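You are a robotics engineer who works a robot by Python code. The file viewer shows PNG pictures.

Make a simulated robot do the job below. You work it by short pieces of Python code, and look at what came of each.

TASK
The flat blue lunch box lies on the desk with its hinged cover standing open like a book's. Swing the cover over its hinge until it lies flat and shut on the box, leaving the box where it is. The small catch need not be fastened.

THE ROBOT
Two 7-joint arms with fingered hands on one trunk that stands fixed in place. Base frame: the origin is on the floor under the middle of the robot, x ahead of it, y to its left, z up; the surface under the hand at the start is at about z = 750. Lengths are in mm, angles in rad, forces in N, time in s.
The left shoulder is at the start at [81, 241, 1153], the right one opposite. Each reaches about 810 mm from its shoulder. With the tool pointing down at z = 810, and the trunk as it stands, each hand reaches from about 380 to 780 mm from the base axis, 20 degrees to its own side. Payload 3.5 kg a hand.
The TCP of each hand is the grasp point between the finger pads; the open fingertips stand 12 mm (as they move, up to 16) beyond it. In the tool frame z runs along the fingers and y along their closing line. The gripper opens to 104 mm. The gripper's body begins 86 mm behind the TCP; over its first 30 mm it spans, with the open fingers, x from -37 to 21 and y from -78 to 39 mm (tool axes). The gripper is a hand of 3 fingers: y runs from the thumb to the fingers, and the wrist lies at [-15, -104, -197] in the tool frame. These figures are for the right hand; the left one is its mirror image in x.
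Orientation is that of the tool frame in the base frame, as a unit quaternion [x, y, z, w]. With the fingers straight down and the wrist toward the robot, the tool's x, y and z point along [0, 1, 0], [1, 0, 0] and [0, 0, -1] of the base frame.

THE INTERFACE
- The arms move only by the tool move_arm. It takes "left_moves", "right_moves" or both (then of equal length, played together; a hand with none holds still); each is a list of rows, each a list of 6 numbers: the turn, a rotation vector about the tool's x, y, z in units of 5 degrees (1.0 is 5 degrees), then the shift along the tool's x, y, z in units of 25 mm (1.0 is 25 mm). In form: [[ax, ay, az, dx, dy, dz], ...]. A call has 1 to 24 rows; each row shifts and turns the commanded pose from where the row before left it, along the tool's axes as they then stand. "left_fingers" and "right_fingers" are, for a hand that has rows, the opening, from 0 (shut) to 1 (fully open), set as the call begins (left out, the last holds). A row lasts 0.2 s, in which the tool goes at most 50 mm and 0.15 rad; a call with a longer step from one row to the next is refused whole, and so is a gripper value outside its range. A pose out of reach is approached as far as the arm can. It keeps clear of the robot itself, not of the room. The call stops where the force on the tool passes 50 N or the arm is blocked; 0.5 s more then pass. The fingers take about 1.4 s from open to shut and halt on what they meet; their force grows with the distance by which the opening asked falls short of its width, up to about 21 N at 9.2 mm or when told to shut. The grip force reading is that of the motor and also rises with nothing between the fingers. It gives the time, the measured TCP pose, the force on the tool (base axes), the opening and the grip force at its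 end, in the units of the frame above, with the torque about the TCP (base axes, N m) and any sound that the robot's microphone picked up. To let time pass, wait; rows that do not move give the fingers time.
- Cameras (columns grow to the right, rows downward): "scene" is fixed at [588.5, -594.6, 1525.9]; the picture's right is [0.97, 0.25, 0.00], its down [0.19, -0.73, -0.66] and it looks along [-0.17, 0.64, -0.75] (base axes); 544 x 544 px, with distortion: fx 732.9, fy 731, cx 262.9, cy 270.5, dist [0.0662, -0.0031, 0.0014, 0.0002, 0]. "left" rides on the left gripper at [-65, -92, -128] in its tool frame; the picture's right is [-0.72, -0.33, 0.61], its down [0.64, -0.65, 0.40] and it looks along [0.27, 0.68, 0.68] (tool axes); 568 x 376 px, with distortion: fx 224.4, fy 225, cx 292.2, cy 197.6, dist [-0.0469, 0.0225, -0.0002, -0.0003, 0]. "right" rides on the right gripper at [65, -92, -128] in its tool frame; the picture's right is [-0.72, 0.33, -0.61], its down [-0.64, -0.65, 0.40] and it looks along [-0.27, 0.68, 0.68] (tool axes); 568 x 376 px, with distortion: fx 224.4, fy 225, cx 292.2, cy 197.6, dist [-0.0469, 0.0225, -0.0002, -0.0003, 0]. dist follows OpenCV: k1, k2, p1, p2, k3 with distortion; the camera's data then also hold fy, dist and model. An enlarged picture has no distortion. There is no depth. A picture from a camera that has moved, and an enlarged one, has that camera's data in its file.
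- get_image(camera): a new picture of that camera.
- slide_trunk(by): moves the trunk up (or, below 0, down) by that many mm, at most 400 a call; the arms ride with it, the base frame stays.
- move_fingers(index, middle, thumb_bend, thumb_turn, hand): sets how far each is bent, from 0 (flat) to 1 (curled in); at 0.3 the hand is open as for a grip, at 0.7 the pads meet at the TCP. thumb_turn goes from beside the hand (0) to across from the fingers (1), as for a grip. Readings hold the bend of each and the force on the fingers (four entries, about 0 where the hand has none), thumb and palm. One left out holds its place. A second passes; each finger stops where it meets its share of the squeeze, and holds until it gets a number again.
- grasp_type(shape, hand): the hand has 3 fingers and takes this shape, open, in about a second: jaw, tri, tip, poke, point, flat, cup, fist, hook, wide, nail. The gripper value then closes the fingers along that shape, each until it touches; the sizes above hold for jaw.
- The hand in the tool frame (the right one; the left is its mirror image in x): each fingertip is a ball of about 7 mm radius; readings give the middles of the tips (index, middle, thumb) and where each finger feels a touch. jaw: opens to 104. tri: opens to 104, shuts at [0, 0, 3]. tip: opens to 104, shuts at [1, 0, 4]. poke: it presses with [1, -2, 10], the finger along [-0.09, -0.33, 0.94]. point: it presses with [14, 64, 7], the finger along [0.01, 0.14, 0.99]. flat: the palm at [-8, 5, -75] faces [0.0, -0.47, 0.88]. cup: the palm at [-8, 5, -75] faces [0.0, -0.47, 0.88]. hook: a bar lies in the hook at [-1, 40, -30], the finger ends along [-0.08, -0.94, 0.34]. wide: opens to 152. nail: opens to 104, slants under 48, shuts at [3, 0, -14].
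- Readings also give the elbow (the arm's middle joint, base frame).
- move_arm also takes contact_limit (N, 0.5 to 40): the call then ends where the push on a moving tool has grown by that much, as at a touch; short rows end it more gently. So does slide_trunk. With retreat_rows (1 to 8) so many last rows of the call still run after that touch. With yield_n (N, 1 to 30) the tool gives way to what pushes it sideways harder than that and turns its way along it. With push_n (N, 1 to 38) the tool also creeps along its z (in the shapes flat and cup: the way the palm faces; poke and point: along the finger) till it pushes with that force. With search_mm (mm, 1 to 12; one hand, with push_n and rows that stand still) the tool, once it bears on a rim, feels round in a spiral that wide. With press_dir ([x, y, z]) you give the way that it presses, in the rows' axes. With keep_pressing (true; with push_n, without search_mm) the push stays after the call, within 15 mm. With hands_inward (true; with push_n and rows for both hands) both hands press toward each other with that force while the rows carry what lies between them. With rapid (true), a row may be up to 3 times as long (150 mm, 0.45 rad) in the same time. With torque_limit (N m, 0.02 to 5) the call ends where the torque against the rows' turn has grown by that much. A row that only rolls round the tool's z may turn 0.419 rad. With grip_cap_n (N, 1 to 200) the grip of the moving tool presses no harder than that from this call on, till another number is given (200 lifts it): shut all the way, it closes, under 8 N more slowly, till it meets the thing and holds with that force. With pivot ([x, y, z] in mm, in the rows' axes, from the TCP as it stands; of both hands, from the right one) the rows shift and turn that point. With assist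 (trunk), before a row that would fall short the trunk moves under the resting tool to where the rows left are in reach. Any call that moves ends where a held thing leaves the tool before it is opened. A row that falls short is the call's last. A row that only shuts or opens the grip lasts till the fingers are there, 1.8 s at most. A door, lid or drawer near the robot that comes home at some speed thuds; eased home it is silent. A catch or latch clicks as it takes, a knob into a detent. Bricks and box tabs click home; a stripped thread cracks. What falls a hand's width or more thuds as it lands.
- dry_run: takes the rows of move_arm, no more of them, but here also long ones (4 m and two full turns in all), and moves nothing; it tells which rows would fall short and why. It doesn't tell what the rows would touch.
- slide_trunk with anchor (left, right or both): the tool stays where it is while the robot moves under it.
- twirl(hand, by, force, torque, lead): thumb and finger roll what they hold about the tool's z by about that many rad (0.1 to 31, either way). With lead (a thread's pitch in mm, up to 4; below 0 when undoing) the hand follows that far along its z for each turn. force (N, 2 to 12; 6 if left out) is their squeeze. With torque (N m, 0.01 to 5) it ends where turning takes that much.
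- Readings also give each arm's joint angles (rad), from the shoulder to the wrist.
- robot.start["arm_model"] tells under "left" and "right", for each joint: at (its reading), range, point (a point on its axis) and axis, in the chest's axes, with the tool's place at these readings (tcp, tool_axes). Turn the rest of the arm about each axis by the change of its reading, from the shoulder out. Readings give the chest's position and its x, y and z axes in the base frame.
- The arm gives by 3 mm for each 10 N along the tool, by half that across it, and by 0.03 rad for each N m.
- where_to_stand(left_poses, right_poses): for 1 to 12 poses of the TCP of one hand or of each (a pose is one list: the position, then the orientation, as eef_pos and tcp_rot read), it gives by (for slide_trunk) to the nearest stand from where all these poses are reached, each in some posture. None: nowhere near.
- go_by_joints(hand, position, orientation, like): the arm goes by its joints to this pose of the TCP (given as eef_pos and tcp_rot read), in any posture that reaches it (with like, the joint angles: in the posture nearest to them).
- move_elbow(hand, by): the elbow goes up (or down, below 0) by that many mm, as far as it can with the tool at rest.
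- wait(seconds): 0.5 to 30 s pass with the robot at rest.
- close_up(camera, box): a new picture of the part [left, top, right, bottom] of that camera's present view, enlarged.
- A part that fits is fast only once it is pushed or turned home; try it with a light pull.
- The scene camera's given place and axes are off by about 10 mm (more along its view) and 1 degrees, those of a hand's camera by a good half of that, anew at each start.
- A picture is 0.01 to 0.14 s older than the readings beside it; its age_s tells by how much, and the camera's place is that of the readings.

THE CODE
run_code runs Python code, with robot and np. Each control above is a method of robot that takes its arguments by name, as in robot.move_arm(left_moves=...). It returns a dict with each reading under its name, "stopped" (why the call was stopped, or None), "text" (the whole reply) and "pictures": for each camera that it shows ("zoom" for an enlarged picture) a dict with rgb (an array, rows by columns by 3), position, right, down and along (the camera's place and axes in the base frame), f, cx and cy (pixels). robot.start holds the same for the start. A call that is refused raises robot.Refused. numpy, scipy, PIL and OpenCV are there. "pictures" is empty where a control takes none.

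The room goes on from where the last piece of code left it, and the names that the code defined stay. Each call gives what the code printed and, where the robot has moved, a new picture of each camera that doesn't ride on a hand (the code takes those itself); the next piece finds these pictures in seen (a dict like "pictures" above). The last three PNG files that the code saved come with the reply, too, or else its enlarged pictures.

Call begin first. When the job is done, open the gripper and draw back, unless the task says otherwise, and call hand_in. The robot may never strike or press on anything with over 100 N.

Request:
begin()

```text
The code runs in /workdir/runs/start0.
clock: 0.0
left_eef_pos: [513.2, 72.9, 1067.1]
left_tcp_rot: [0.707, 0.707, 0.0, 0.0]
left_ft_force: [0.1, 0.7, -0.7]
left_wrist_torque: [0.02, -0.02, 0.01]
left_gripper_width: 103.6
left_grasp_force: 0.1
left_shape: jaw
left_bend: [0.3, 0.3, 0.3, 0.97]
left_finger forces: [0.1, 0.1, 0.1, 0.0, 0.0, 0.0]
left_fingertips: [[-6.3, 59.2, 3.4], [10.6, 58.5, 4.0], [0.3, -57.8, 2.2]]
left_joint angles: [1.536, 0.335, -0.941, 1.929, 0.846, -2.011, 1.159]
left_elbow: [369.5, 318.6, 1110.6]
right_eef_pos: [448.4, -346.3, 1153.0]
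right_tcp_rot: [0.707, 0.708, 0.0, 0.0]
right_ft_force: [0.5, -0.1, 0.3]
right_wrist_torque: [0.01, 0.05, 0.02]
right_gripper_width: 103.4
right_grasp_force: 0.1
right_shape: jaw
right_bend: [0.3, 0.3, 0.3, 0.97]
right_finger forces: [0.0, 0.0, 0.0, 0.0, 0.0, 0.1]
right_fingertips: [[6.0, 58.4, 3.5], [-11.3, 58.9, 4.4], [0.8, -58.8, 2.5]]
right_joint angles: [1.518, 1.141, -0.517, 2.049, -1.766, 1.918, -2.449]
right_elbow: [221.3, -508.1, 1145.2]
trunk travel left (down, up): [-250.0, 504.0]
chest position: [61.5, -0.6, 1155.7]
chest axes: [[0.9853, 0.0, -0.1709], [0.0, 1.0, 0.0], [0.1709, 0.0, 0.9853]]
at 0 s; pictures: scene
```

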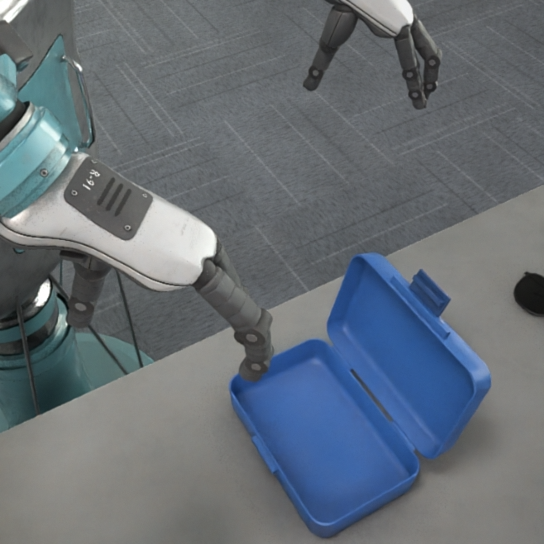

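```python
from PIL import Image
import json
print({k:v for k,v in robot.start.items() if k not in ('pictures','text')})
P={}
for c in ['scene','left','right']:
    r=robot.get_image(camera=c)
    p=r['pictures'][c]; P[c]=p
    print(c,{k:v for k,v in p.items() if k!='rgb'})
    im=Image.fromarray(p['rgb']); im=im.resize((im.width*2,im.height*2),Image.LANCZOS); im.save(f'{c}.png')
```

```text
{'stopped': None, 'clock': 0.0, 'left_eef_pos': [513.2, 72.9, 1067.1], 'left_tcp_rot': [0.707, 0.707, 0.0, 0.0], 'left_ft_force': [0.1, 0.7, -0.7], 'left_wrist_torque': [0.02, -0.02, 0.01], 'left_gripper_width': 103.6, 'left_grasp_force': 0.1, 'left_shape': 'jaw', 'left_bend': [0.3, 0.3, 0.3, 0.97], 'left_finger forces': [0.1, 0.1, 0.1, 0.0, 0.0, 0.0], 'left_fingertips': [[-6.3, 59.2, 3.4], [10.6, 58.5, 4.0], [0.3, -57.8, 2.2]], 'left_joint angles': [1.536, 0.335, -0.941, 1.929, 0.846, -2.011, 1.159], 'left_elbow': [369.5, 318.6, 1110.6], 'right_eef_pos': [448.4, -346.3, 1153.0], 'right_tcp_rot': [0.707, 0.708, 0.0, 0.0], 'right_ft_force': [0.5, -0.1, 0.3], 'right_wrist_torque': [0.01, 0.05, 0.02], 'right_gripper_width': 103.4, 'right_grasp_force': 0.1, 'right_shape': 'jaw', 'right_bend': [0.3, 0.3, 0.3, 0.97], 'right_finger forces': [0.0, 0.0, 0.0, 0.0, 0.0, 0.1], 'right_fingertips': [[6.0, 58.4, 3.5], [-11.3, 58.9, 4.4], [0.8, -58.8, 2.5]], 'right_joint angles': [1.518, 1.141, -0.517, 2.049, -1.766, 1.918, -2.449], 'right_elbow': [221.3, -508.1, 1145.2], 'trunk travel left (down, up)': [-250.0, 504.0], 'chest position': [61.5, -0.6, 1155.7], 'chest axes': [[0.9853, 0.0, -0.1709], [0.0, 1.0, 0.0], [0.1709, 0.0, 0.9853]], 'arm_model': {'left': {'at': [1.53641, 0.33545, -0.94021, 1.92824, 0.84648, -2.0101, 1.15942], 'range': [[-1.15192, 2.96706], [-0.40143, 2.56563], [-2.56563, 2.56563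], [0.03491, 2.51327], [-2.86234, 2.86234], [-2.00713, 2.00713], [-3.00197, 3.00197]], 'point': [[20.0, 173.5, 0.0], [20.0, 240.5, 0.0], [105.4, 270.3, -2.9], [312.8, 317.9, 6.9], [335.6, 245.2, 61.2], [323.8, 88.1, 166.3], [363.9, 88.1, 128.7]], 'axis': [[0.0, -1.0, 0.0], [0.0344, 0.0, 0.9994], [-0.9437, -0.3291, 0.0325], [0.1661, -0.5568, -0.8139], [0.0622, 0.8296, -0.5549], [-0.627, -0.4001, -0.6685], [-0.7293, -0.0003, 0.6842]], 'slides': [False, False, False, False, False, False, False], 'tcp': [460.4, 73.1, -10.2], 'tool_axes': [[-0.0004, 1.0, 0.0], [0.9853, 0.0004, 0.1707], [0.1707, 0.0001, -0.9853]]}, 'right': {'at': [1.51879, 1.14075, -0.51697, 2.04937, -1.76558, 1.91759, -2.44835], 'range': [[-1.15192, 2.96706], [-0.40143, 2.56563], [-2.56563, 2.56563], [0.03491, 2.51327], [-2.86234, 2.86234], [-2.00713, 2.00713], [-3.00197, 3.00197]], 'point': [[20.0, -173.5, 0.0], [20.0, -240.5, 0.0], [57.7, -322.8, -2.0], [159.8, -508.7, 17.7], [198.9, -475.6, 96.1], [245.6, -361.7, 239.9], [285.7, -361.7, 202.3]], 'axis': [[0.0, -1.0, 0.0], [-0.052, 0.0, -0.9986], [0.4163, -0.909, -0.0217], [-0.7634, -0.3624, 0.5347], [0.2466, 0.6015, 0.7598], [-0.438, 0.7686, -0.4663], [0.7292, 0.0004, -0.6843]], 'slides': [False, False, False, False, False, False, False], 'tcp': [382.1, -346.6, 63.3], 'tool_axes': [[-0.0009, 1.0, -0.0004], [0.9854, 0.001, 0.1705], [0.1705, -0.0003, -0.9854]]}}}
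scene {'position': array([ 588.5, -594.6, 1525.9]), 'right': array([0.9681, 0.2507, 0.    ]), 'down': array([ 0.1884, -0.7276, -0.6597]), 'along': array([-0.1654,  0.6386, -0.7516]), 'f': 732.9, 'cx': 262.9, 'cy': 270.5, 'fy': 731.0, 'dist': array([ 0.0662, -0.0031,  0.0014,  0.0002,  0.    ]), 'model': 'radial', 'age_s': 0.043}
left {'position': array([ 420.9,    8.1, 1196.8]), 'right': array([-0.3259, -0.718 , -0.615 ]), 'down': array([-0.653 ,  0.6414, -0.4028]), 'along': array([ 0.6836,  0.2703, -0.6779]), 'f': 224.4, 'cx': 292.2, 'cy': 197.6, 'fy': 225.0, 'dist': array([-0.0469,  0.0225, -0.0002, -0.0003,  0.    ]), 'model': 'radial', 'age_s': 0.034}
right {'position': array([ 356.6, -281.9, 1282.5]), 'right': array([ 0.3274, -0.7186,  0.6135]), 'down': array([-0.6526, -0.6415, -0.4031]), 'along': array([ 0.6832, -0.2684, -0.679 ]), 'f': 224.4, 'cx': 292.2, 'cy': 197.6, 'fy': 225.0, 'dist': array([-0.0469,  0.0225, -0.0002, -0.0003,  0.    ]), 'model': 'radial', 'age_s': 0.048}
at 0 s; pictures: scene.png, left.png, right.png
```

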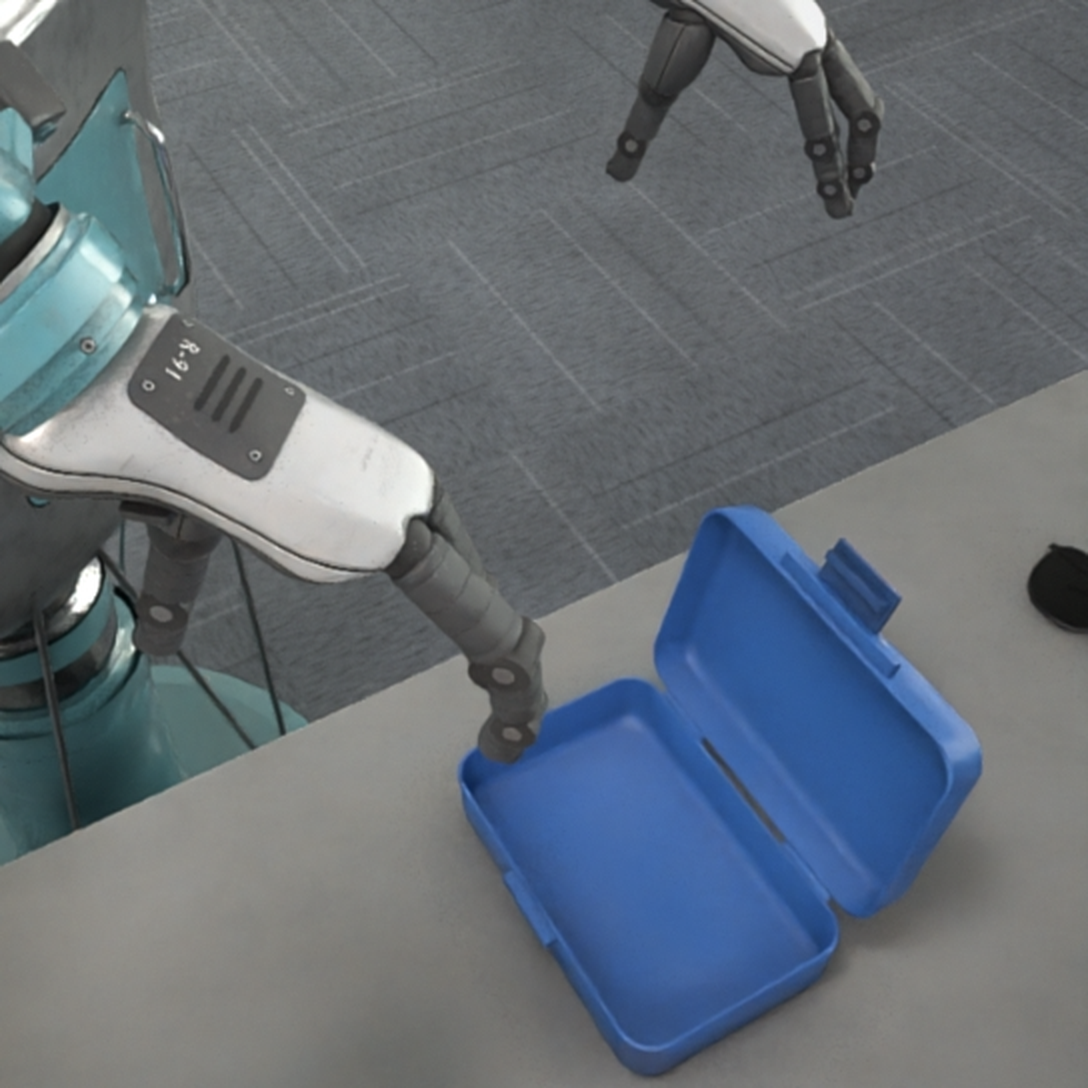

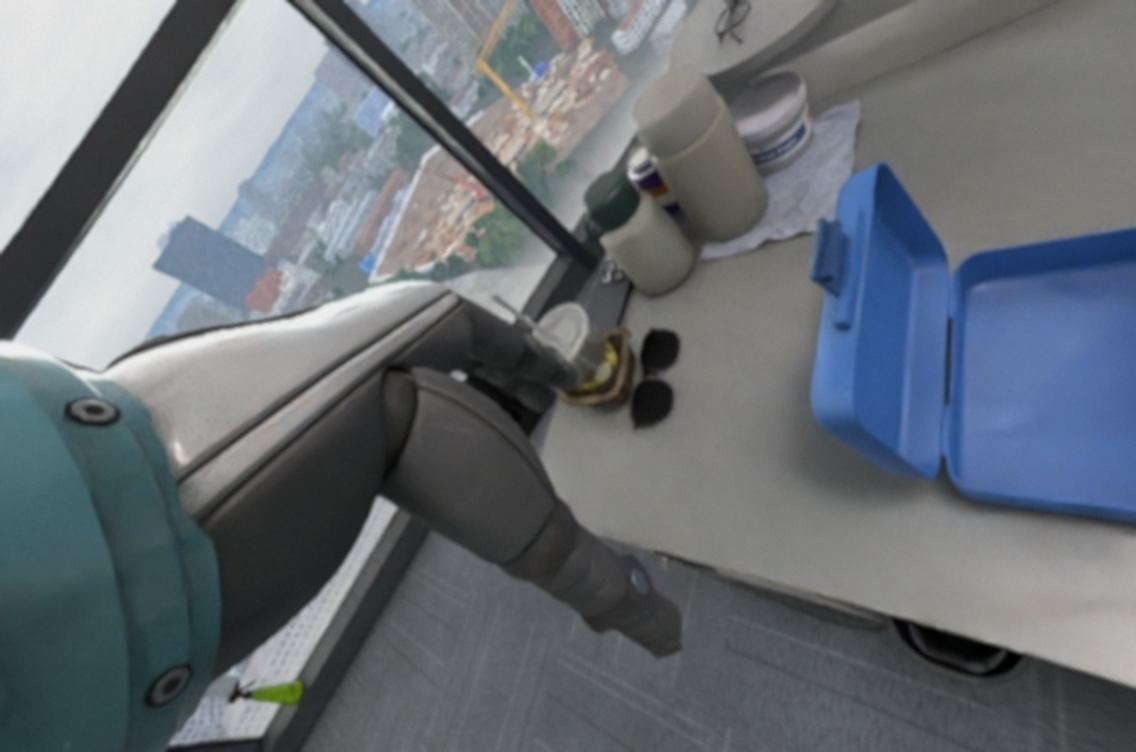

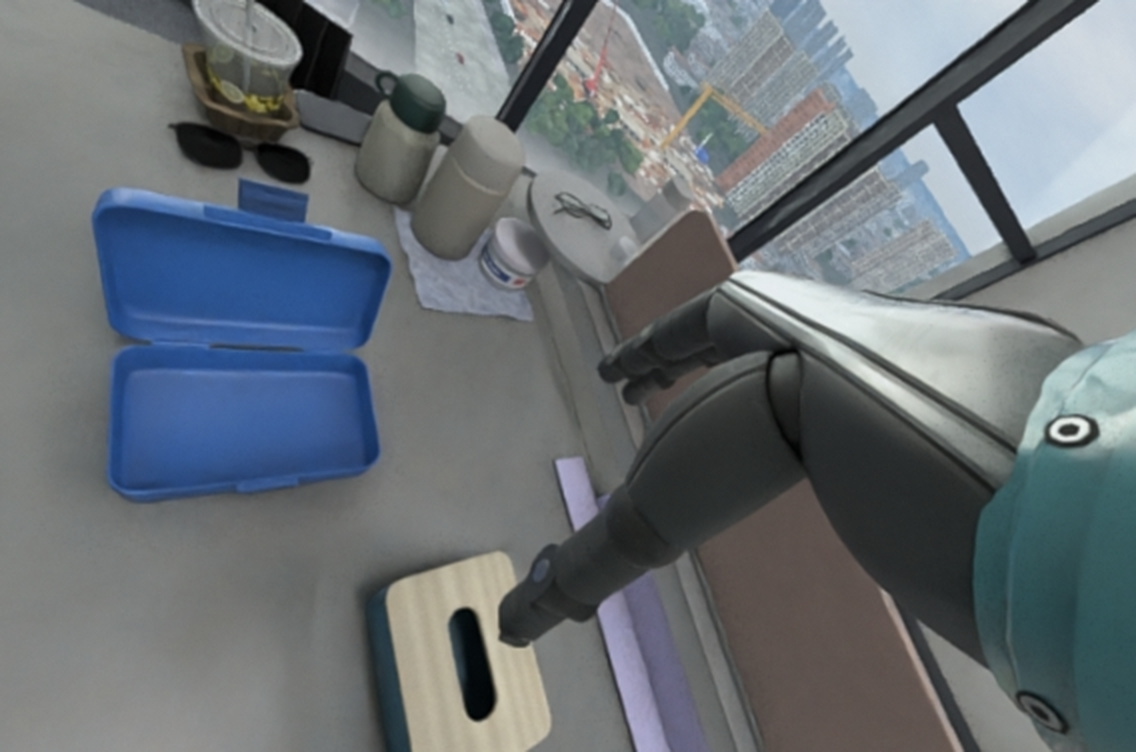

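```python
Z={}
for c,b in [('scene',[220,240,520,540]),('left',[378,70,568,270]),('right',[30,75,210,260])]:
    r=robot.close_up(camera=c,box=b)
    p=r['pictures']['zoom']; Z[c]=p
    print(c,p['rgb'].shape,{k:v for k,v in p.items() if k!='rgb'})
    Image.fromarray(p['rgb']).save(f'z{c}.png')
```

```text
scene (544, 544, 3) {'position': array([ 588.5, -594.6, 1525.9]), 'right': array([0.9681, 0.2507, 0.    ]), 'down': array([ 0.1884, -0.7276, -0.6597]), 'along': array([-0.1654,  0.6386, -0.7516]), 'f': 1338.2, 'cx': 78.3, 'cy': 55.7, 'age_s': 0.043}
left (377, 568, 3) {'position': array([ 420.9,    8.1, 1196.8]), 'right': array([-0.3259, -0.718 , -0.615 ]), 'down': array([-0.653 ,  0.6414, -0.4028]), 'along': array([ 0.6836,  0.2703, -0.6779]), 'f': 413.3, 'cx': 6.4, 'cy': 240.2, 'age_s': 0.034}
right (377, 568, 3) {'position': array([ 356.6, -281.9, 1282.5]), 'right': array([ 0.3274, -0.7186,  0.6135]), 'down': array([-0.6526, -0.6415, -0.4031]), 'along': array([ 0.6832, -0.2684, -0.679 ]), 'f': 447.6, 'cx': 608.1, 'cy': 249.5, 'age_s': 0.048}
at 0 s; pictures: zscene.png, zleft.png, zright.png
```

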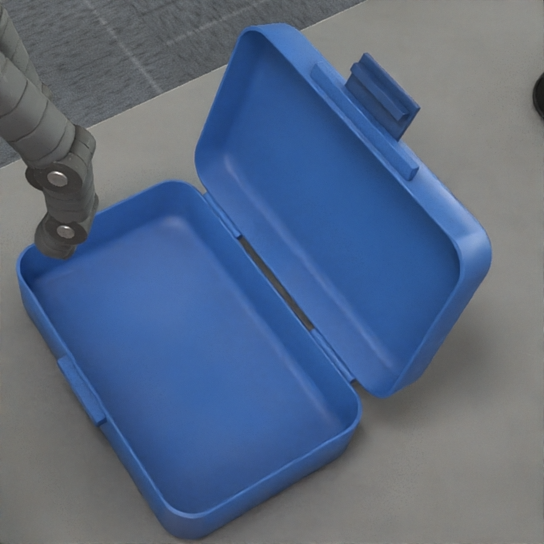

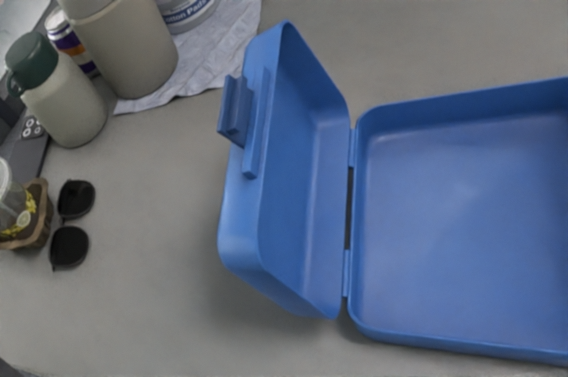

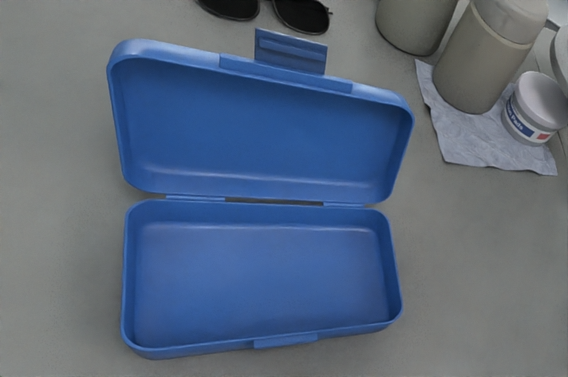

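```python
import cv2
def ray(p,u,v):
    if 'dist' in p and p.get('dist') is not None:
        K=np.array([[p['f'],0,p['cx']],[0,p.get('fy',p['f']),p['cy']],[0,0,1]])
        x,y=cv2.undistortPoints(np.array([[[u,v]]],float),K,np.array(p['dist']))[0,0]
    else:
        x=(u-p['cx'])/p['f']; y=(v-p['cy'])/p['f']
    d=np.array(p['along'])+x*np.array(p['right'])+y*np.array(p['down'])
    return np.array(p['position'],float),d/np.linalg.norm(d)
def tri(obs):
    A=np.zeros((3,3));b=np.zeros(3);rs=[ray(*o) for o in obs]
    for o,d in rs:
        M=np.eye(3)-np.outer(d,d);A+=M;b+=M@o
    X=np.linalg.solve(A,b)
    return X.round(1),[round(float(np.linalg.norm(np.cross(X-o,d))),1) for o,d in rs]
def onz(p,u,v,z):
    o,d=ray(p,u,v);return (o+d*(z-o[2])/d[2]).round(1)
def proj(p,X):
    X=np.atleast_2d(np.array(X,float))-p['position']
    c=np.stack([X@p['right'],X@p['down'],X@p['along']],1)
    K=np.array([[p['f'],0,p['cx']],[0,p.get('fy',p['f']),p['cy']],[0,0,1]])
    dist=np.array(p['dist']) if p.get('dist') is not None else np.zeros(5)
    return cv2.projectPoints(c,np.zeros(3),np.zeros(3),K,dist)[0][:,0]
S,L,R_=Z['scene'],Z['left'],Z['right']
F={'h1':[(241,238),(349,249),(225,200)],'h2':[(312,329),(351,167),(324,204)],
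'c1':[(365,53),(219,132),(256,28)],'c2':[(419,107),(226,75),(327,45)],
'l1':[(312,74),(252,178),(220,66)],'l2':[(410,180),(270,68),(351,93)]}
for k,v in F.items():
    print(k,tri([(S,*v[0]),(L,*v[1]),(R_,*v[2])]), tri([(L,*v[1]),(R_,*v[2])]))
print('front lip',tri([(S,58,360),(R_,254,347)]),tri([(S,97,424),(R_,318,340)]))
```

```text
h1 (array([563.4, -98.4, 783.8]), [7.9, 4.5, 4.1]) (array([ 561.5, -100.7,  779.4]), [1.2, 1.2])
h2 (array([ 619.5, -154.9,  785.3]), [6.7, 4.3, 4.5]) (array([ 620.4, -157.8,  778. ]), [1.9, 1.9])
c1 (array([617.6, -65.9, 948. ]), [5.1, 3.7, 2.0]) (array([616.7, -67.5, 945.9]), [1.5, 1.5])
c2 (array([651.2, -99.4, 949.4]), [4.8, 3.2, 2.1]) (array([ 650.7, -101. ,  947.1]), [1.1, 1.1])
l1 (array([590.7, -63.1, 918. ]), [5.2, 2.7, 3.1]) (array([590.6, -64.7, 914.5]), [0.6, 0.6])
l2 (array([ 652.7, -129.8,  921.5]), [6.1, 3.3, 3.0]) (array([ 651. , -131.7,  919.6]), [0.3, 0.3])
front lip (array([ 472.4, -214.5,  787.2]), [5.6, 5.6]) (array([ 505.7, -249.3,  787.5]), [5.4, 5.4])
at 0 s; pictures: none, as the robot has not moved
```

```python
Z2={}
for c,b in [('scene',[375,255,475,355]),('left',[385,75,485,180]),('right',[85,80,185,140])]:
    r=robot.close_up(camera=c,box=b)
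    p=r['pictures']['zoom']; Z2[c]=p
    im=Image.fromarray(p['rgb']); im.resize((im.width*2,im.height*2),Image.LANCZOS).save(f'z{c}.png')
sc=P['scene']
print('desk edge',onz(sc,0,432,750),onz(sc,155,362,750),onz(sc,543,185,750))
print('sunglasses',onz(sc,530,295,760))
print('tissue box',[onz(P['right'],u/2,v/2,830) for u,v in [(388,585),(505,552),(550,730)]], onz(P['right'],368/2,600/2,750))
```

```text
desk edge [ 183.4 -255.8  750. ] [ 324.2 -119.1  750. ] [794.2 345.4 750. ]
sunglasses [777.2 103.7 760. ]
tissue box [array([ 460.7, -372.1,  830. ]), array([ 549.3, -459.8,  830. ]), array([ 427.6, -588.3,  830. ])] [ 457.3 -379.2  750. ]
at 0 s; pictures: zscene.png, zleft.png, zright.png
```

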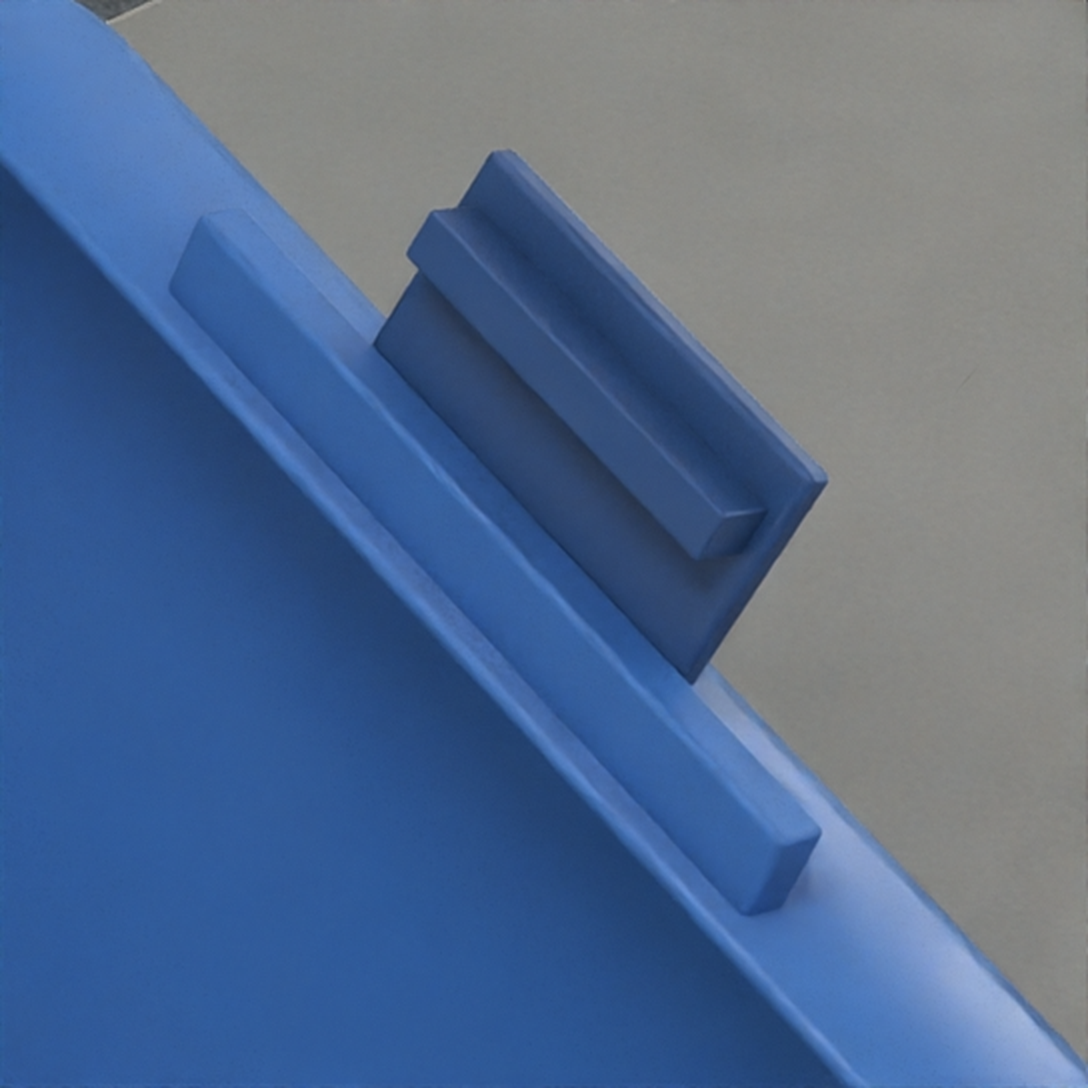

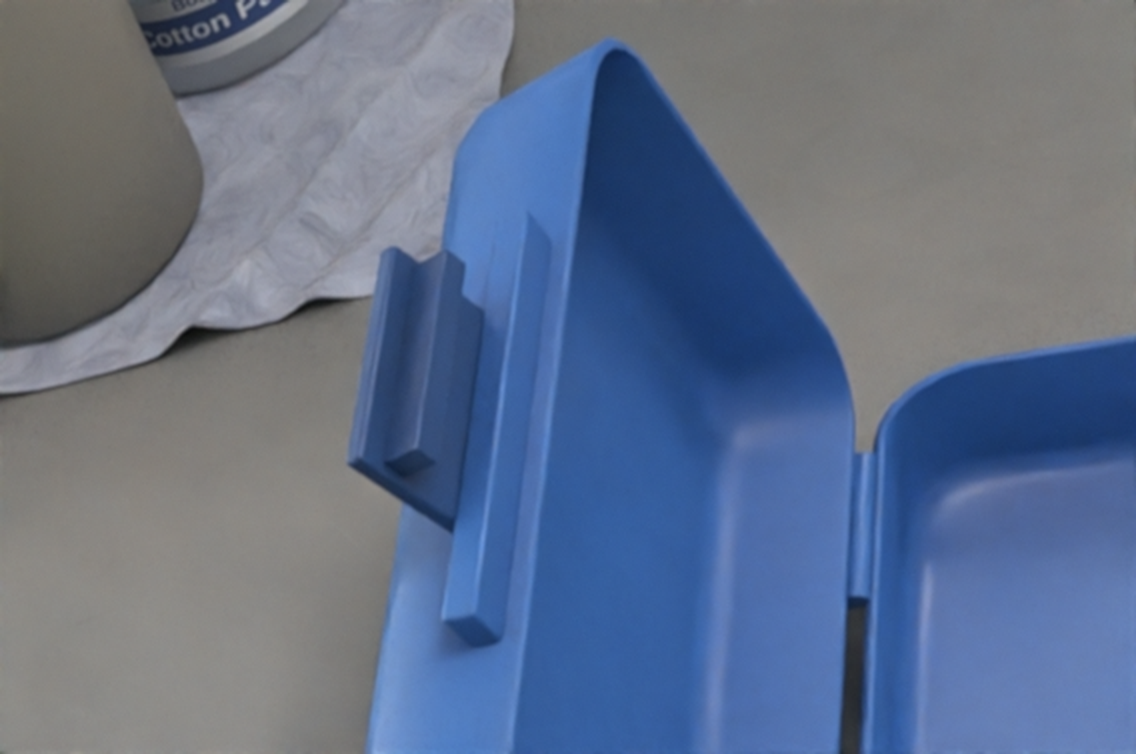

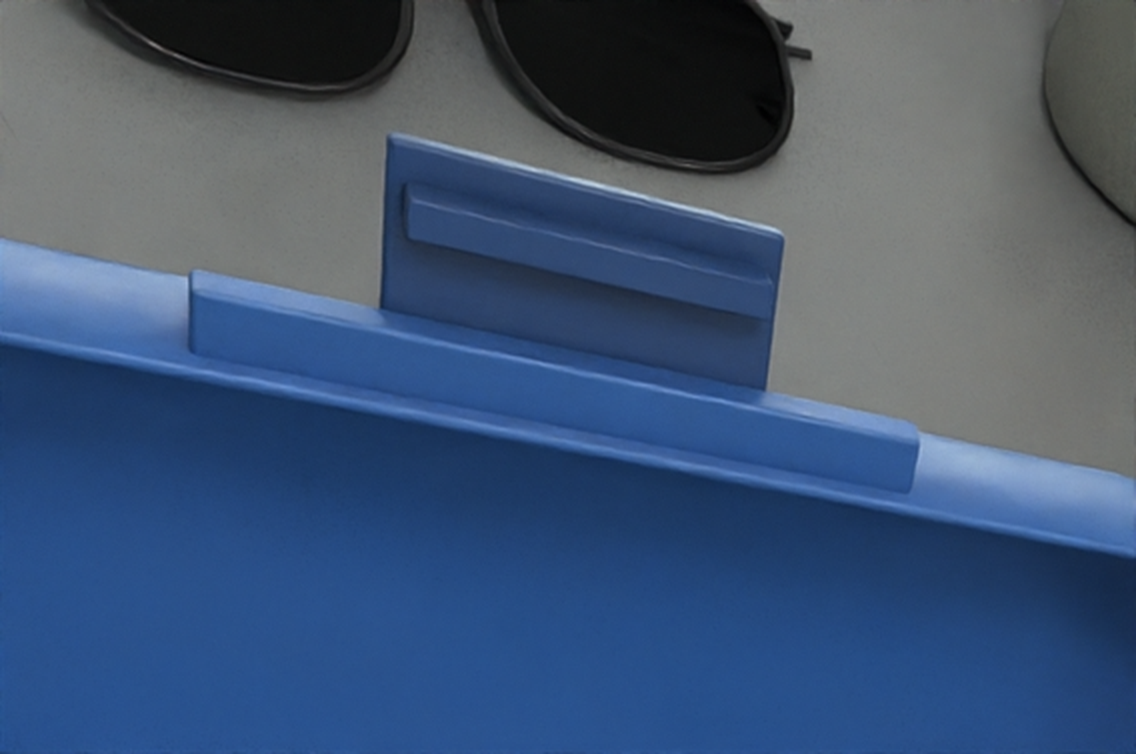

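```python
S2,L2,R2=Z2['scene'],Z2['left'],Z2['right']
G={'lipTL':[(204,219),(473,615),(192,288)],'lipBL':[(170,290),(499,640),(192,352)],'lipTR':[(779,846),(529,213),(919,443)],'lipBR':[(745,913),(549,243),(910,492)],
'cTL':[(494,153),(357,463),(390,141)],'cTR':[(818,483),(396,247),(783,238)],'cBL':[(374,346),(453,529),None],'cBR':[(694,683),(483,310),None]}
H0=np.array([591,-129.3,779.]); U=np.array([0.713,-0.701,0]);U/=np.linalg.norm(U); N=np.array([U[1],-U[0],0]); ZZ=np.array([0,0,1.])
def loc(X): 
    d=np.array(X)-H0; return np.array([d@U,d@N,d[2]]).round(1)
for k,v in G.items():
    ob=[(p,q[0]/2,q[1]/2) for p,q in zip((S2,L2,R2),v) if q]
    a=tri(ob); b=tri(ob[1:]) if len(ob)==3 else a
    print(k,a,loc(a[0]),b,loc(b[0]))
def lidpt(u,r,h,th):
    t=np.radians(th); return H0+u*U+(r*np.cos(t)-h*np.sin(t))*N+(r*np.sin(t)+h*np.cos(t))*ZZ
def rr(a,r0,r1,rad=18):
    pts=[]
    for cx,cy,a0 in [(a-rad,r1-rad,0),(-a+rad,r1-rad,90),(-a+rad,r0+rad,180),(a-rad,r0+rad,270)]:
        for t in np.radians(np.linspace(a0,a0+90,6)): pts.append((cx+rad*np.cos(t),cy+rad*np.sin(t)))
    return pts+[pts[0]]
def overlay(p,th,name,A=105,D=146,T=27,s=2,extra=[]):
    im=cv2.resize(p['rgb'],None,fx=s,fy=s,interpolation=cv2.INTER_CUBIC).copy()
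    for (t,h,col) in [(0,0,(255,255,0)),(0,-29,(0,255,0)),(th,0,(255,0,0)),(th,T,(255,0,255))]:
        q=proj(p,[lidpt(u,r,h,t) for u,r in rr(A,3,D)])
        cv2.polylines(im,[((q+.5)*s).astype(np.int32)],False,col,1,cv2.LINE_AA)
    for X in extra:
        q=(proj(p,X)[0]+.5)*s; cv2.circle(im,(int(q[0]),int(q[1])),3,(255,128,0),-1)
    Image.fromarray(im).save(name)
for c in Z: overlay(Z[c],107,f'o{c}.png')
```

```text
lipTL (array([591.2, -62.8, 927.4]), [5.3, 3.7, 2.2]) [-46.5 -47.6 148.4] (array([589.9, -64.4, 925.4]), [1.3, 1.3]) [-46.3 -45.5 146.4]
lipBL (array([589.4, -64.6, 917.9]), [5.4, 3.4, 2.5]) [-46.5 -45.  138.9] (array([588.5, -66.3, 915.3]), [1.0, 1.0]) [-46.  -43.2 136.3]
lipTR (array([ 653.5, -127. ,  928.5]), [5.2, 4.0, 2.2]) [ 43.  -45.5 149.5] (array([ 652.9, -128.8,  926. ]), [1.8, 1.8]) [ 43.8 -43.8 147. ]
lipBR (array([ 652.2, -128.5,  919.1]), [5.4, 3.9, 2.6]) [ 43.1 -43.5 140.1] (array([ 652. , -130.5,  916. ]), [1.7, 1.7]) [ 44.3 -41.9 137. ]
cTL (array([617.3, -66.3, 948.1]), [5.2, 3.3, 2.4]) [-25.4 -63.4 169.1] (array([616.7, -67.9, 945.6]), [1.0, 1.0]) [-24.7 -61.8 166.6]
cTR (array([ 650.6, -100.7,  949. ]), [5.5, 3.9, 2.0]) [ 22.4 -62.2 170. ] (array([ 649.4, -102.5,  947.1]), [1.4, 1.4]) [ 22.9 -60.1 168.1]
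cBL (array([609.3, -72.3, 926.5]), [4.5, 4.5]) [-26.9 -53.5 147.5] (array([609.3, -72.3, 926.5]), [4.5, 4.5]) [-26.9 -53.5 147.5]
cBR (array([ 643.6, -107.2,  927.4]), [4.6, 4.6]) [ 22.  -52.6 148.4] (array([ 643.6, -107.2,  927.4]), [4.6, 4.6]) [ 22.  -52.6 148.4]
at 0 s; pictures: oscene.png, oleft.png, oright.png
```

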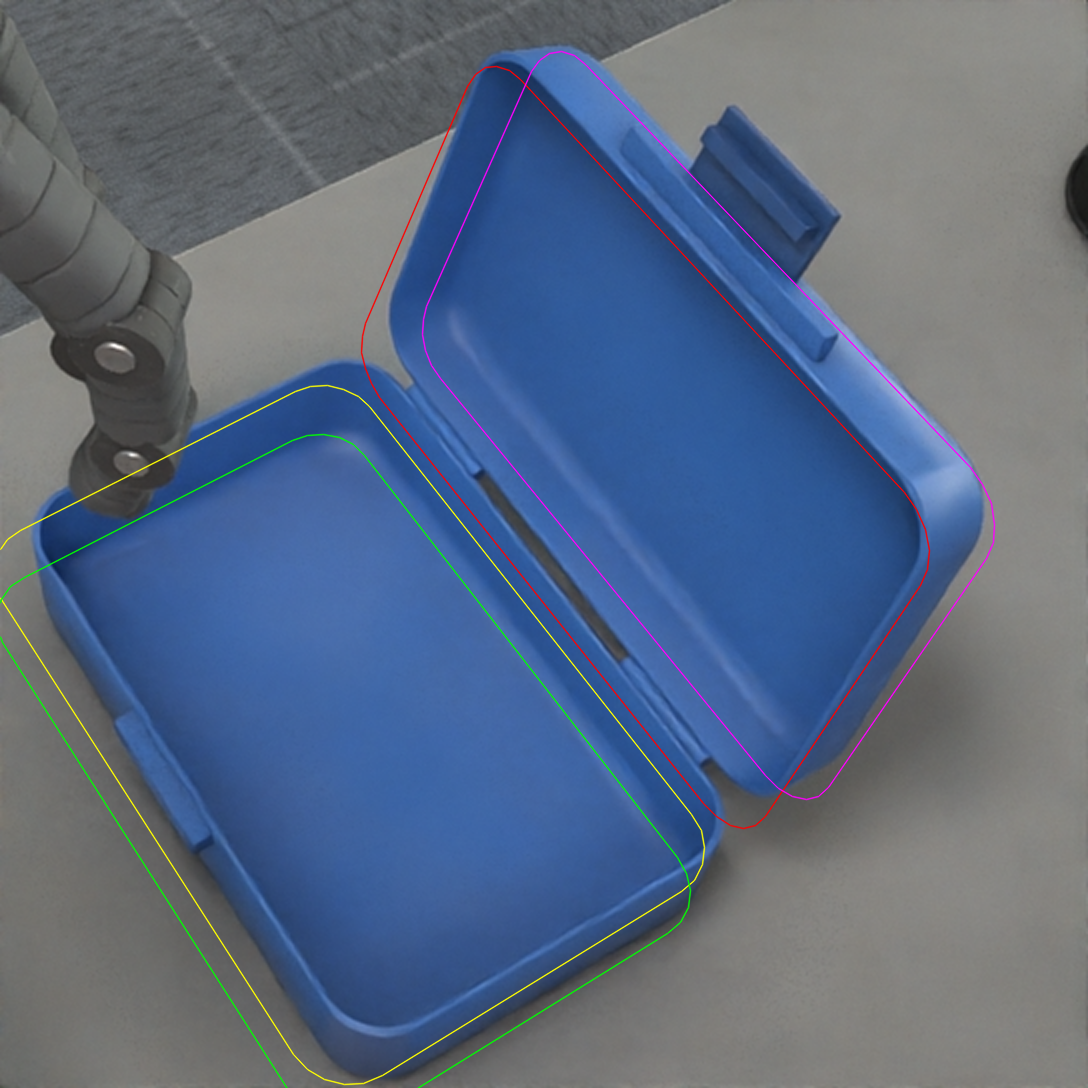

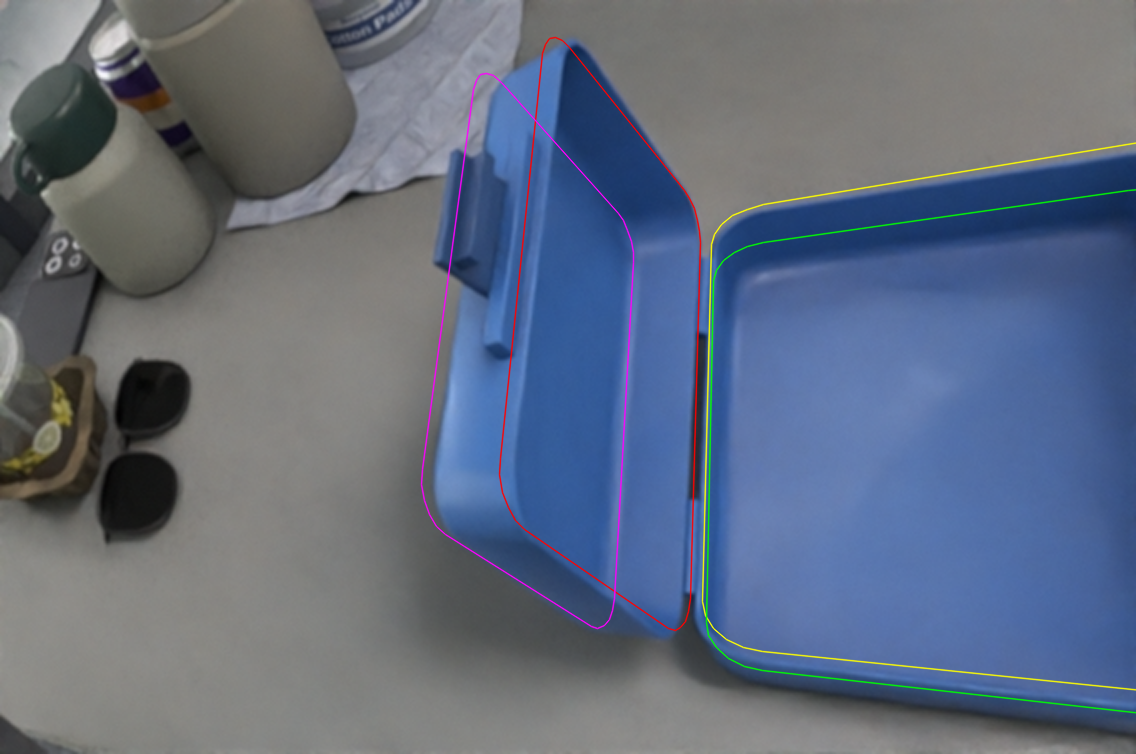

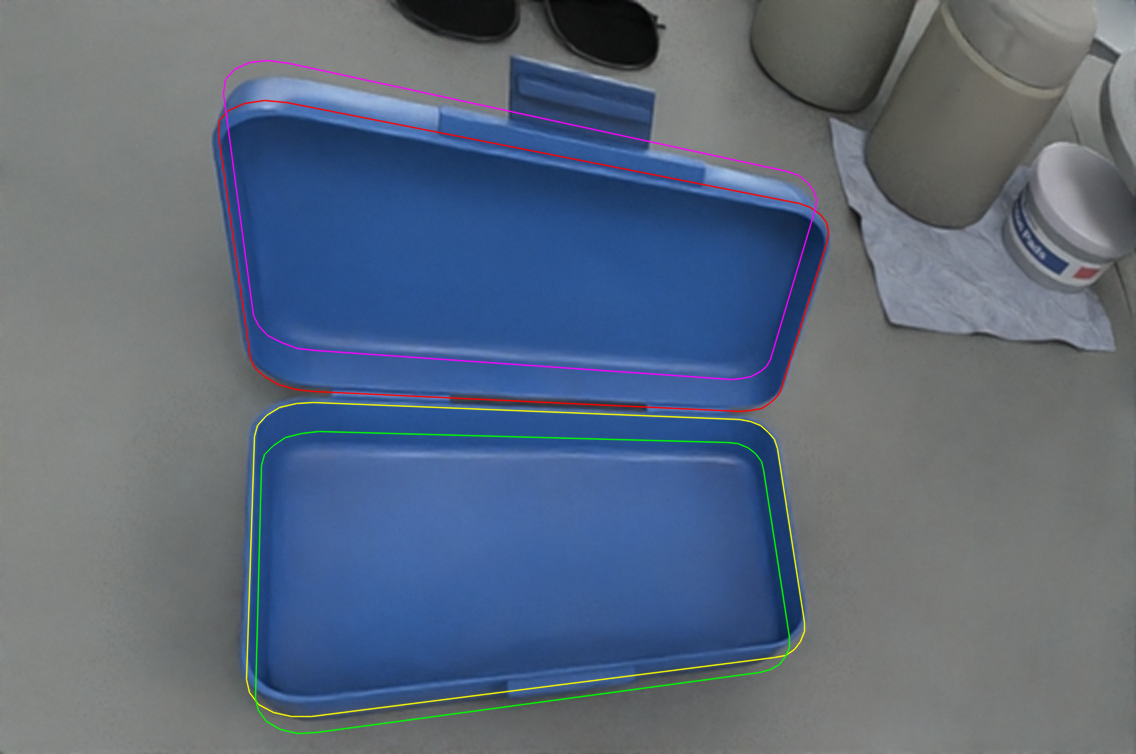

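```python
from scipy.spatial.transform import Rotation as Rot, Slerp
last=dict(robot.start)
def upd(r):
    global last
    last.update({k:v for k,v in r.items()}); return r
def pose(h): return np.array(last[h+'_eef_pos'],float),Rot.from_quat(last[h+'_tcp_rot'])
def rows_for(p,R,wps,smm=30,srad=0.1):
    rows=[]
    for p1,R1 in wps:
        p1=np.array(p1,float)
        n=int(max(1,np.ceil(np.linalg.norm(p1-p)/smm),np.ceil((R.inv()*R1).magnitude()/srad)))
        sl=Slerp([0,1],Rot.concatenate([R,R1])); p0=p.copy()
        for i in range(1,n+1):
            pi=p0+(p1-p0)*i/n; Ri=sl(i/n)
            rows.append(list(np.degrees((R.inv()*Ri).as_rotvec())/5)+list(R.inv().apply(pi-p)/25))
            p,R=pi,Ri
    return [[float(x) for x in r] for r in rows]
def show(r,h):
    p=np.array(last[h+'_eef_pos'])
    print('stopped',r['stopped'],'t',r.get('clock'),'pos',p,'loc',loc(p),'rot',last[h+'_tcp_rot'],'F',last[h+'_ft_force'],'w',last[h+'_gripper_width'],'ff',last[h+'_finger forces'],'q',last[h+'_joint angles'])
    for l in r['text'].split('\n'):
        if any(w in l.lower() for w in ['sound','heard','touch','short','thud','click']): print('  >>',l)
def go(h,wps,smm=30,srad=0.1,fingers=None,**kw):
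    rows=rows_for(*pose(h),wps,smm,srad)
    for i in range(0,len(rows),24):
        a={h+'_moves':rows[i:i+24]}
        if fingers is not None: a[h+'_fingers']=fingers
        r=upd(robot.move_arm(**a,**kw)); show(r,h)
        if r['stopped']: break
    return r
def Rt(t,yaw=0):
    t=np.radians(t); y=-np.cos(t)*N+np.sin(t)*ZZ; z=-np.sin(t)*N-np.cos(t)*ZZ
    return Rot.from_euler('z',yaw,degrees=True)*Rot.from_matrix(np.stack([np.cross(y,z),y,z],1))
def W(u,n,z): return H0+u*U+n*N+z*ZZ
wps=[(W(0,-50,230),Rt(-10)),(lidpt(0,135,13,107),Rt(-10))]+[(lidpt(0,145,15,th),Rt(t)) for th,t in [(90,0),(70,10),(50,20),(30,30),(15,38),(0,45)]]
rows=rows_for(*pose('right'),wps,400,1)
print(robot.dry_run(right_moves=rows)['text'])
Rl=Rot.from_euler('z',-40,degrees=True)*pose('left')[1]
print(robot.dry_run(left_moves=rows_for(*pose('left'),[([430,110,960],Rl)],40,0.14))['text'])
```

```text
right hand would fall short: row 1, 2, 3 (row 1: joint 7 at its end (1 is at the shoulder); short by 35.0 mm and 0.087 rad; another posture of the arm reaches the last pose; with assist the robot looks for a place from which the rows are in reach)
right fingertips at the last pose, as now bent (base frame): [[516.0, -198.0, 833.0], [529.0, -209.0, 833.0], [461.0, -262.0, 751.0]]
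every row is in reach
left fingertips at the last pose, as now bent (base frame): [[471.0, 68.0, 957.0], [483.0, 81.0, 956.0], [385.0, 148.0, 958.0]]
at 0 s; pictures: scene
```

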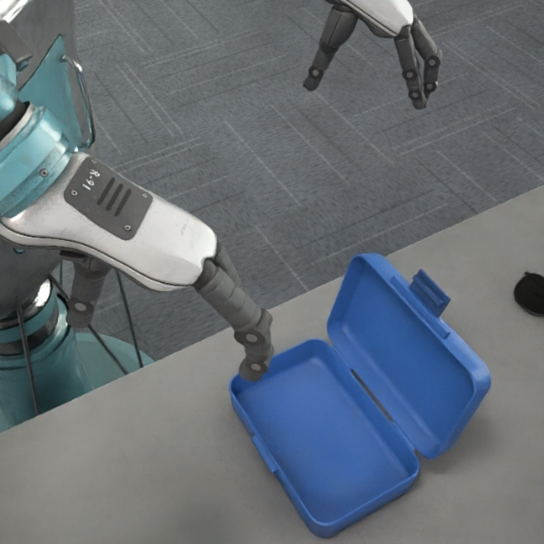

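```python
from scipy.optimize import least_squares
AM=robot.start['arm_model']
def fk(h,q):
    m=AM[h]; R=np.eye(3); t=np.zeros(3); pts=[]
    for i in range(7):
        a=np.array(m['axis'][i]); p=np.array(m['point'][i]); pts.append(R@p+t)
        Ri=Rot.from_rotvec(a/np.linalg.norm(a)*(q[i]-m['at'][i])).as_matrix()
        t=t+R@(p-Ri@p); R=R@Ri
    C=np.array(last['chest axes']).T; c=np.array(last['chest position'])
    return C@(R@np.array(m['tcp'])+t)+c, Rot.from_matrix(C@R@np.array(m['tool_axes']).T), [C@p+c for p in pts]
print(fk('right',last['right_joint angles'])[0],fk('right',last['right_joint angles'])[1].as_quat())
def ik(h,p,R,q0,w=0.3):
    rg=np.array(AM[h]['range']); mid=rg.mean(1); half=(rg[:,1]-rg[:,0])/2
    def f(q):
        a,b,_=fk(h,q); return np.r_[a-p,(b*R.inv()).as_rotvec()*200,w*((q-mid)/half)**3]
    s=least_squares(f,np.clip(q0,rg[:,0]+.01,rg[:,1]-.01),bounds=(rg[:,0],rg[:,1]),max_nfev=60)
    return s.x,np.linalg.norm(s.fun[:6])
print(last['chest axes'])
```

```text
[ 448.80277109 -347.48808637 1152.46664449] [ 7.06909064e-01  7.07303956e-01 -8.04489427e-04 -2.03463161e-04]
[[0.9853, 0.0, -0.1709], [0.0, 1.0, 0.0], [0.1709, 0.0, 0.9853]]
at 0 s; pictures: none, as the robot has not moved
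```

```python
np.set_printoptions(precision=2,suppress=True,linewidth=150)
rng=np.random.default_rng(0)
for h in ['right']:
  rg=np.array(AM[h]['range'])
  for th,t in [(107,-10),(107,10),(107,25),(60,20),(60,35),(0,35),(0,50)]:
    sols=[]
    for k in range(8):
        q0=np.array(last[h+'_joint angles']) if k==0 else rng.uniform(rg[:,0],rg[:,1])
        q,e=ik(h,lidpt(0,145,15,th),Rt(t),q0,w=2)
        if e<2 and not any(np.abs(q-s).max()<0.4 for s in sols):
            sols.append(q); print(h,th,t,k,q,'margin',np.minimum(q-rg[:,0],rg[:,1]-q).min().round(2),'elbow',fk(h,q)[2][3].round())
```

```text
right 107 -10 1 [ 1.99  0.27 -2.18  1.13 -1.02  0.75  3.  ] margin 0.0 elbow [ 373. -298. 1210.]
right 107 -10 5 [ 1.36  0.25 -0.89  1.13 -2.12  1.41  3.  ] margin 0.0 elbow [ 364. -293. 1057.]
right 107 10 0 [ 1.74  0.59 -1.78  1.46 -1.65  0.55 -3.  ] margin 0.0 elbow [ 347. -386. 1146.]
right 107 10 3 [ 1.24  0.51 -0.97  1.46  1.11 -1.   -0.04] margin 0.91 elbow [ 330. -366. 1033.]
right 107 10 5 [ 2.18  0.32 -2.56  1.46  0.05  0.11  2.11] margin 0.0 elbow [ 355. -321. 1254.]
right 107 25 0 [ 1.77  0.68 -1.97  1.59 -2.21  0.15 -2.44] margin 0.56 elbow [ 332. -411. 1149.]
right 107 25 3 [ 0.9   0.45 -0.6   1.59  1.   -0.9  -0.24] margin 0.85 elbow [ 285. -357.  961.]
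right 107 25 5 [ 1.42  0.72 -1.45  1.59  1.18 -0.41  0.17] margin 0.93 elbow [ 315. -418. 1078.]
right 107 25 6 [ 0.78  0.19 -0.26  1.59 -2.31  1.14  2.69] margin 0.32 elbow [ 274. -292.  924.]
right 60 20 0 [ 1.9   1.02 -2.08  1.93 -2.05  0.22 -2.67] margin 0.34 elbow [ 261. -485. 1167.]
right 60 20 2 [ 0.93  0.95 -0.83  1.93  1.19 -0.75 -0.03] margin 0.59 elbow [ 227. -474. 1025.]
right 60 20 4 [ 0.59  0.5  -0.2   1.93 -2.13  1.24  2.82] margin 0.18 elbow [ 216. -382.  920.]
right 60 20 5 [ 2.24 -0.4   2.57  1.93  2.2   1.37  0.68] margin 0.0 elbow [ 343. -138. 1265.]
right 60 20 6 [-0.99  2.24  0.71  1.93  0.07 -0.09  1.63] margin 0.16 elbow [ 276. -466. 1212.]
right 60 35 0 [ 1.33  1.14 -1.54  1.94 -2.43  0.07 -2.57] margin 0.44 elbow [ 221. -503. 1092.]
right 60 35 1 [-1.04  2.22  0.59  1.94 -1.31 -0.42  2.91] margin 0.1 elbow [ 271. -473. 1198.]
right 60 35 2 [ 1.01  1.11 -1.14  1.94  1.25 -0.2  -0.05] margin 0.57 elbow [ 207. -499. 1056.]
right 60 35 5 [ 0.55  0.87 -0.49  1.94  1.29 -0.56 -0.35] margin 0.57 elbow [ 181. -462.  970.]
right 0 35 0 [ 0.79  1.21 -1.31  1.8  -2.53 -0.24 -2.73] margin 0.27 elbow [ 164. -513. 1048.]
right 0 35 4 [ 0.06  0.52  0.05  1.8   1.54 -0.83 -1.09] margin 0.71 elbow [  81. -391.  889.]
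right 0 35 6 [ 1.74 -0.08  2.57  1.8   2.35  1.81  0.27] margin 0.0 elbow [ 383. -231. 1129.]
right 0 50 0 [ 0.56  1.12 -1.14  1.64 -2.52 -0.59 -2.83] margin 0.17 elbow [ 151. -501. 1013.]
right 0 50 3 [ 0.57  1.12 -1.16  1.64  0.64  0.59  0.3 ] margin 0.88 elbow [ 152. -501. 1014.]
right 0 50 4 [ 0.28  1.02 -0.73  1.64  0.2   0.52  0.62] margin 0.88 elbow [ 122. -488.  981.]
right 0 50 5 [ 0.08  0.21  0.31  1.64 -1.42  1.08  1.64] margin 0.61 elbow [  81. -313.  858.]
at 0 s; pictures: none, as the robot has not moved
```

```python
r=go('left',[([440,130,1000],Rl)])
pt=np.array([500,-280,1100.]); Rr=Rt(15)
q,e=ik('right',pt,Rr,np.array([1.3,0.8,-1.0,1.9,1.1,-1.0,0]),w=2); print(q,e)
q0=np.array(last['right_joint angles'])
for s in np.linspace(0,1,7): print(fk('right',q0+(q-q0)*s)[0])
try:
    r=upd(robot.go_by_joints(hand='right',position=pt.tolist(),orientation=Rr.as_quat().tolist(),like=q.tolist())); show(r,'right')
except robot.Refused as ex: print('refused',ex)
```

```text
stopped None t 1.9 pos [441.4 129.7 999.5] loc [-288.3  -79.8  220.5] rot [0.907, 0.421, -0.001, 0.0] F [-0.3, -0.1, 0.5] w 103.6 ff [0.1, 0.0, 0.0, 0.0, 0.1, 0.0] q [1.337, 0.846, -0.934, 2.278, 1.203, -1.456, 0.588]
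[ 1.41  1.28 -0.8   1.94  1.78 -1.13 -0.15] 0.002299652276651842
[ 449.41 -347.87 1153.07]
[ 410.86 -198.76 1201.21]
[ 376.38 -149.42 1340.99]
[ 443.43 -215.62 1450.44]
[ 566.04 -303.73 1405.69]
[ 605.65 -322.41 1237.47]
[ 500. -280. 1100.]
stopped None t 6.7 pos [ 499.6 -279.1 1098.7] loc [ 39.8 170.9 319.7] rot [0.374, 0.918, 0.122, 0.052] F [0.4, -0.1, -0.7] w 103.7 ff [0.1, 0.0, 0.1, 0.1, 0.0, 0.1] q [1.398, 1.278, -0.768, 1.941, 1.782, -1.143, -0.152]
at 7 s; pictures: scene
```

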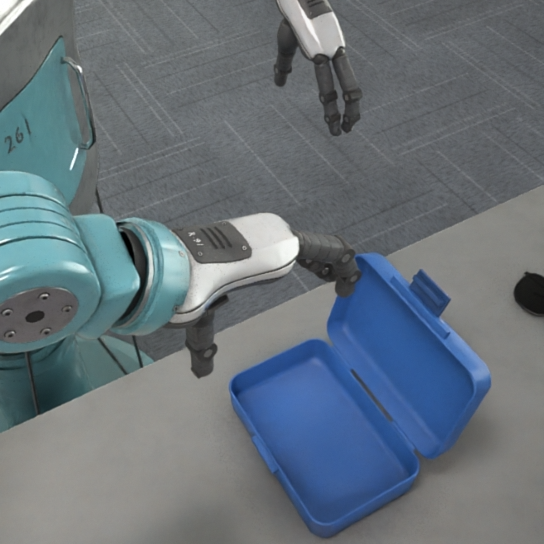

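```python
wps=[(W(0,-50,230),Rt(0)),(lidpt(0,135,13,107),Rt(0))]+[(lidpt(0,145,15,th),Rt(t)) for th,t in [(90,0),(70,10),(50,20),(30,30),(15,38),(0,45)]]
print(robot.dry_run(right_moves=rows_for(*pose('right'),wps,400,1))['text'])
def zoom(c,pts,m=15):
    p=robot.get_image(camera=c)['pictures'][c]
    q=proj(p,pts); h,w=p['rgb'].shape[:2]
    b=[max(0,q[:,0].min()-m),max(0,q[:,1].min()-m),min(w,q[:,0].max()+m),min(h,q[:,1].max()+m)]
    return robot.close_up(camera=c,box=[int(x) for x in b])['pictures']['zoom']
def save(p,name,s=2):
    im=Image.fromarray(p['rgb']); im.resize((im.width*s,im.height*s),Image.LANCZOS).save(name)
allp=[lidpt(u,r,h,t) for u in(-105,105) for r,h,t in [(0,-30,0),(150,-30,0),(150,0,0),(145,30,107)]]+[lidpt(0,180,10,107)]
Z3={}
for c in ['left','right','scene']:
    Z3[c]=zoom(c,allp,8); save(Z3[c],f'z{c}.png')
```

```text
every row is in reach
right fingertips at the last pose, as now bent (base frame): [[514.0, -199.0, 834.0], [527.0, -210.0, 834.0], [459.0, -262.0, 752.0]]
at 7 s; pictures: scene, zleft.png, zright.png, zscene.png
```

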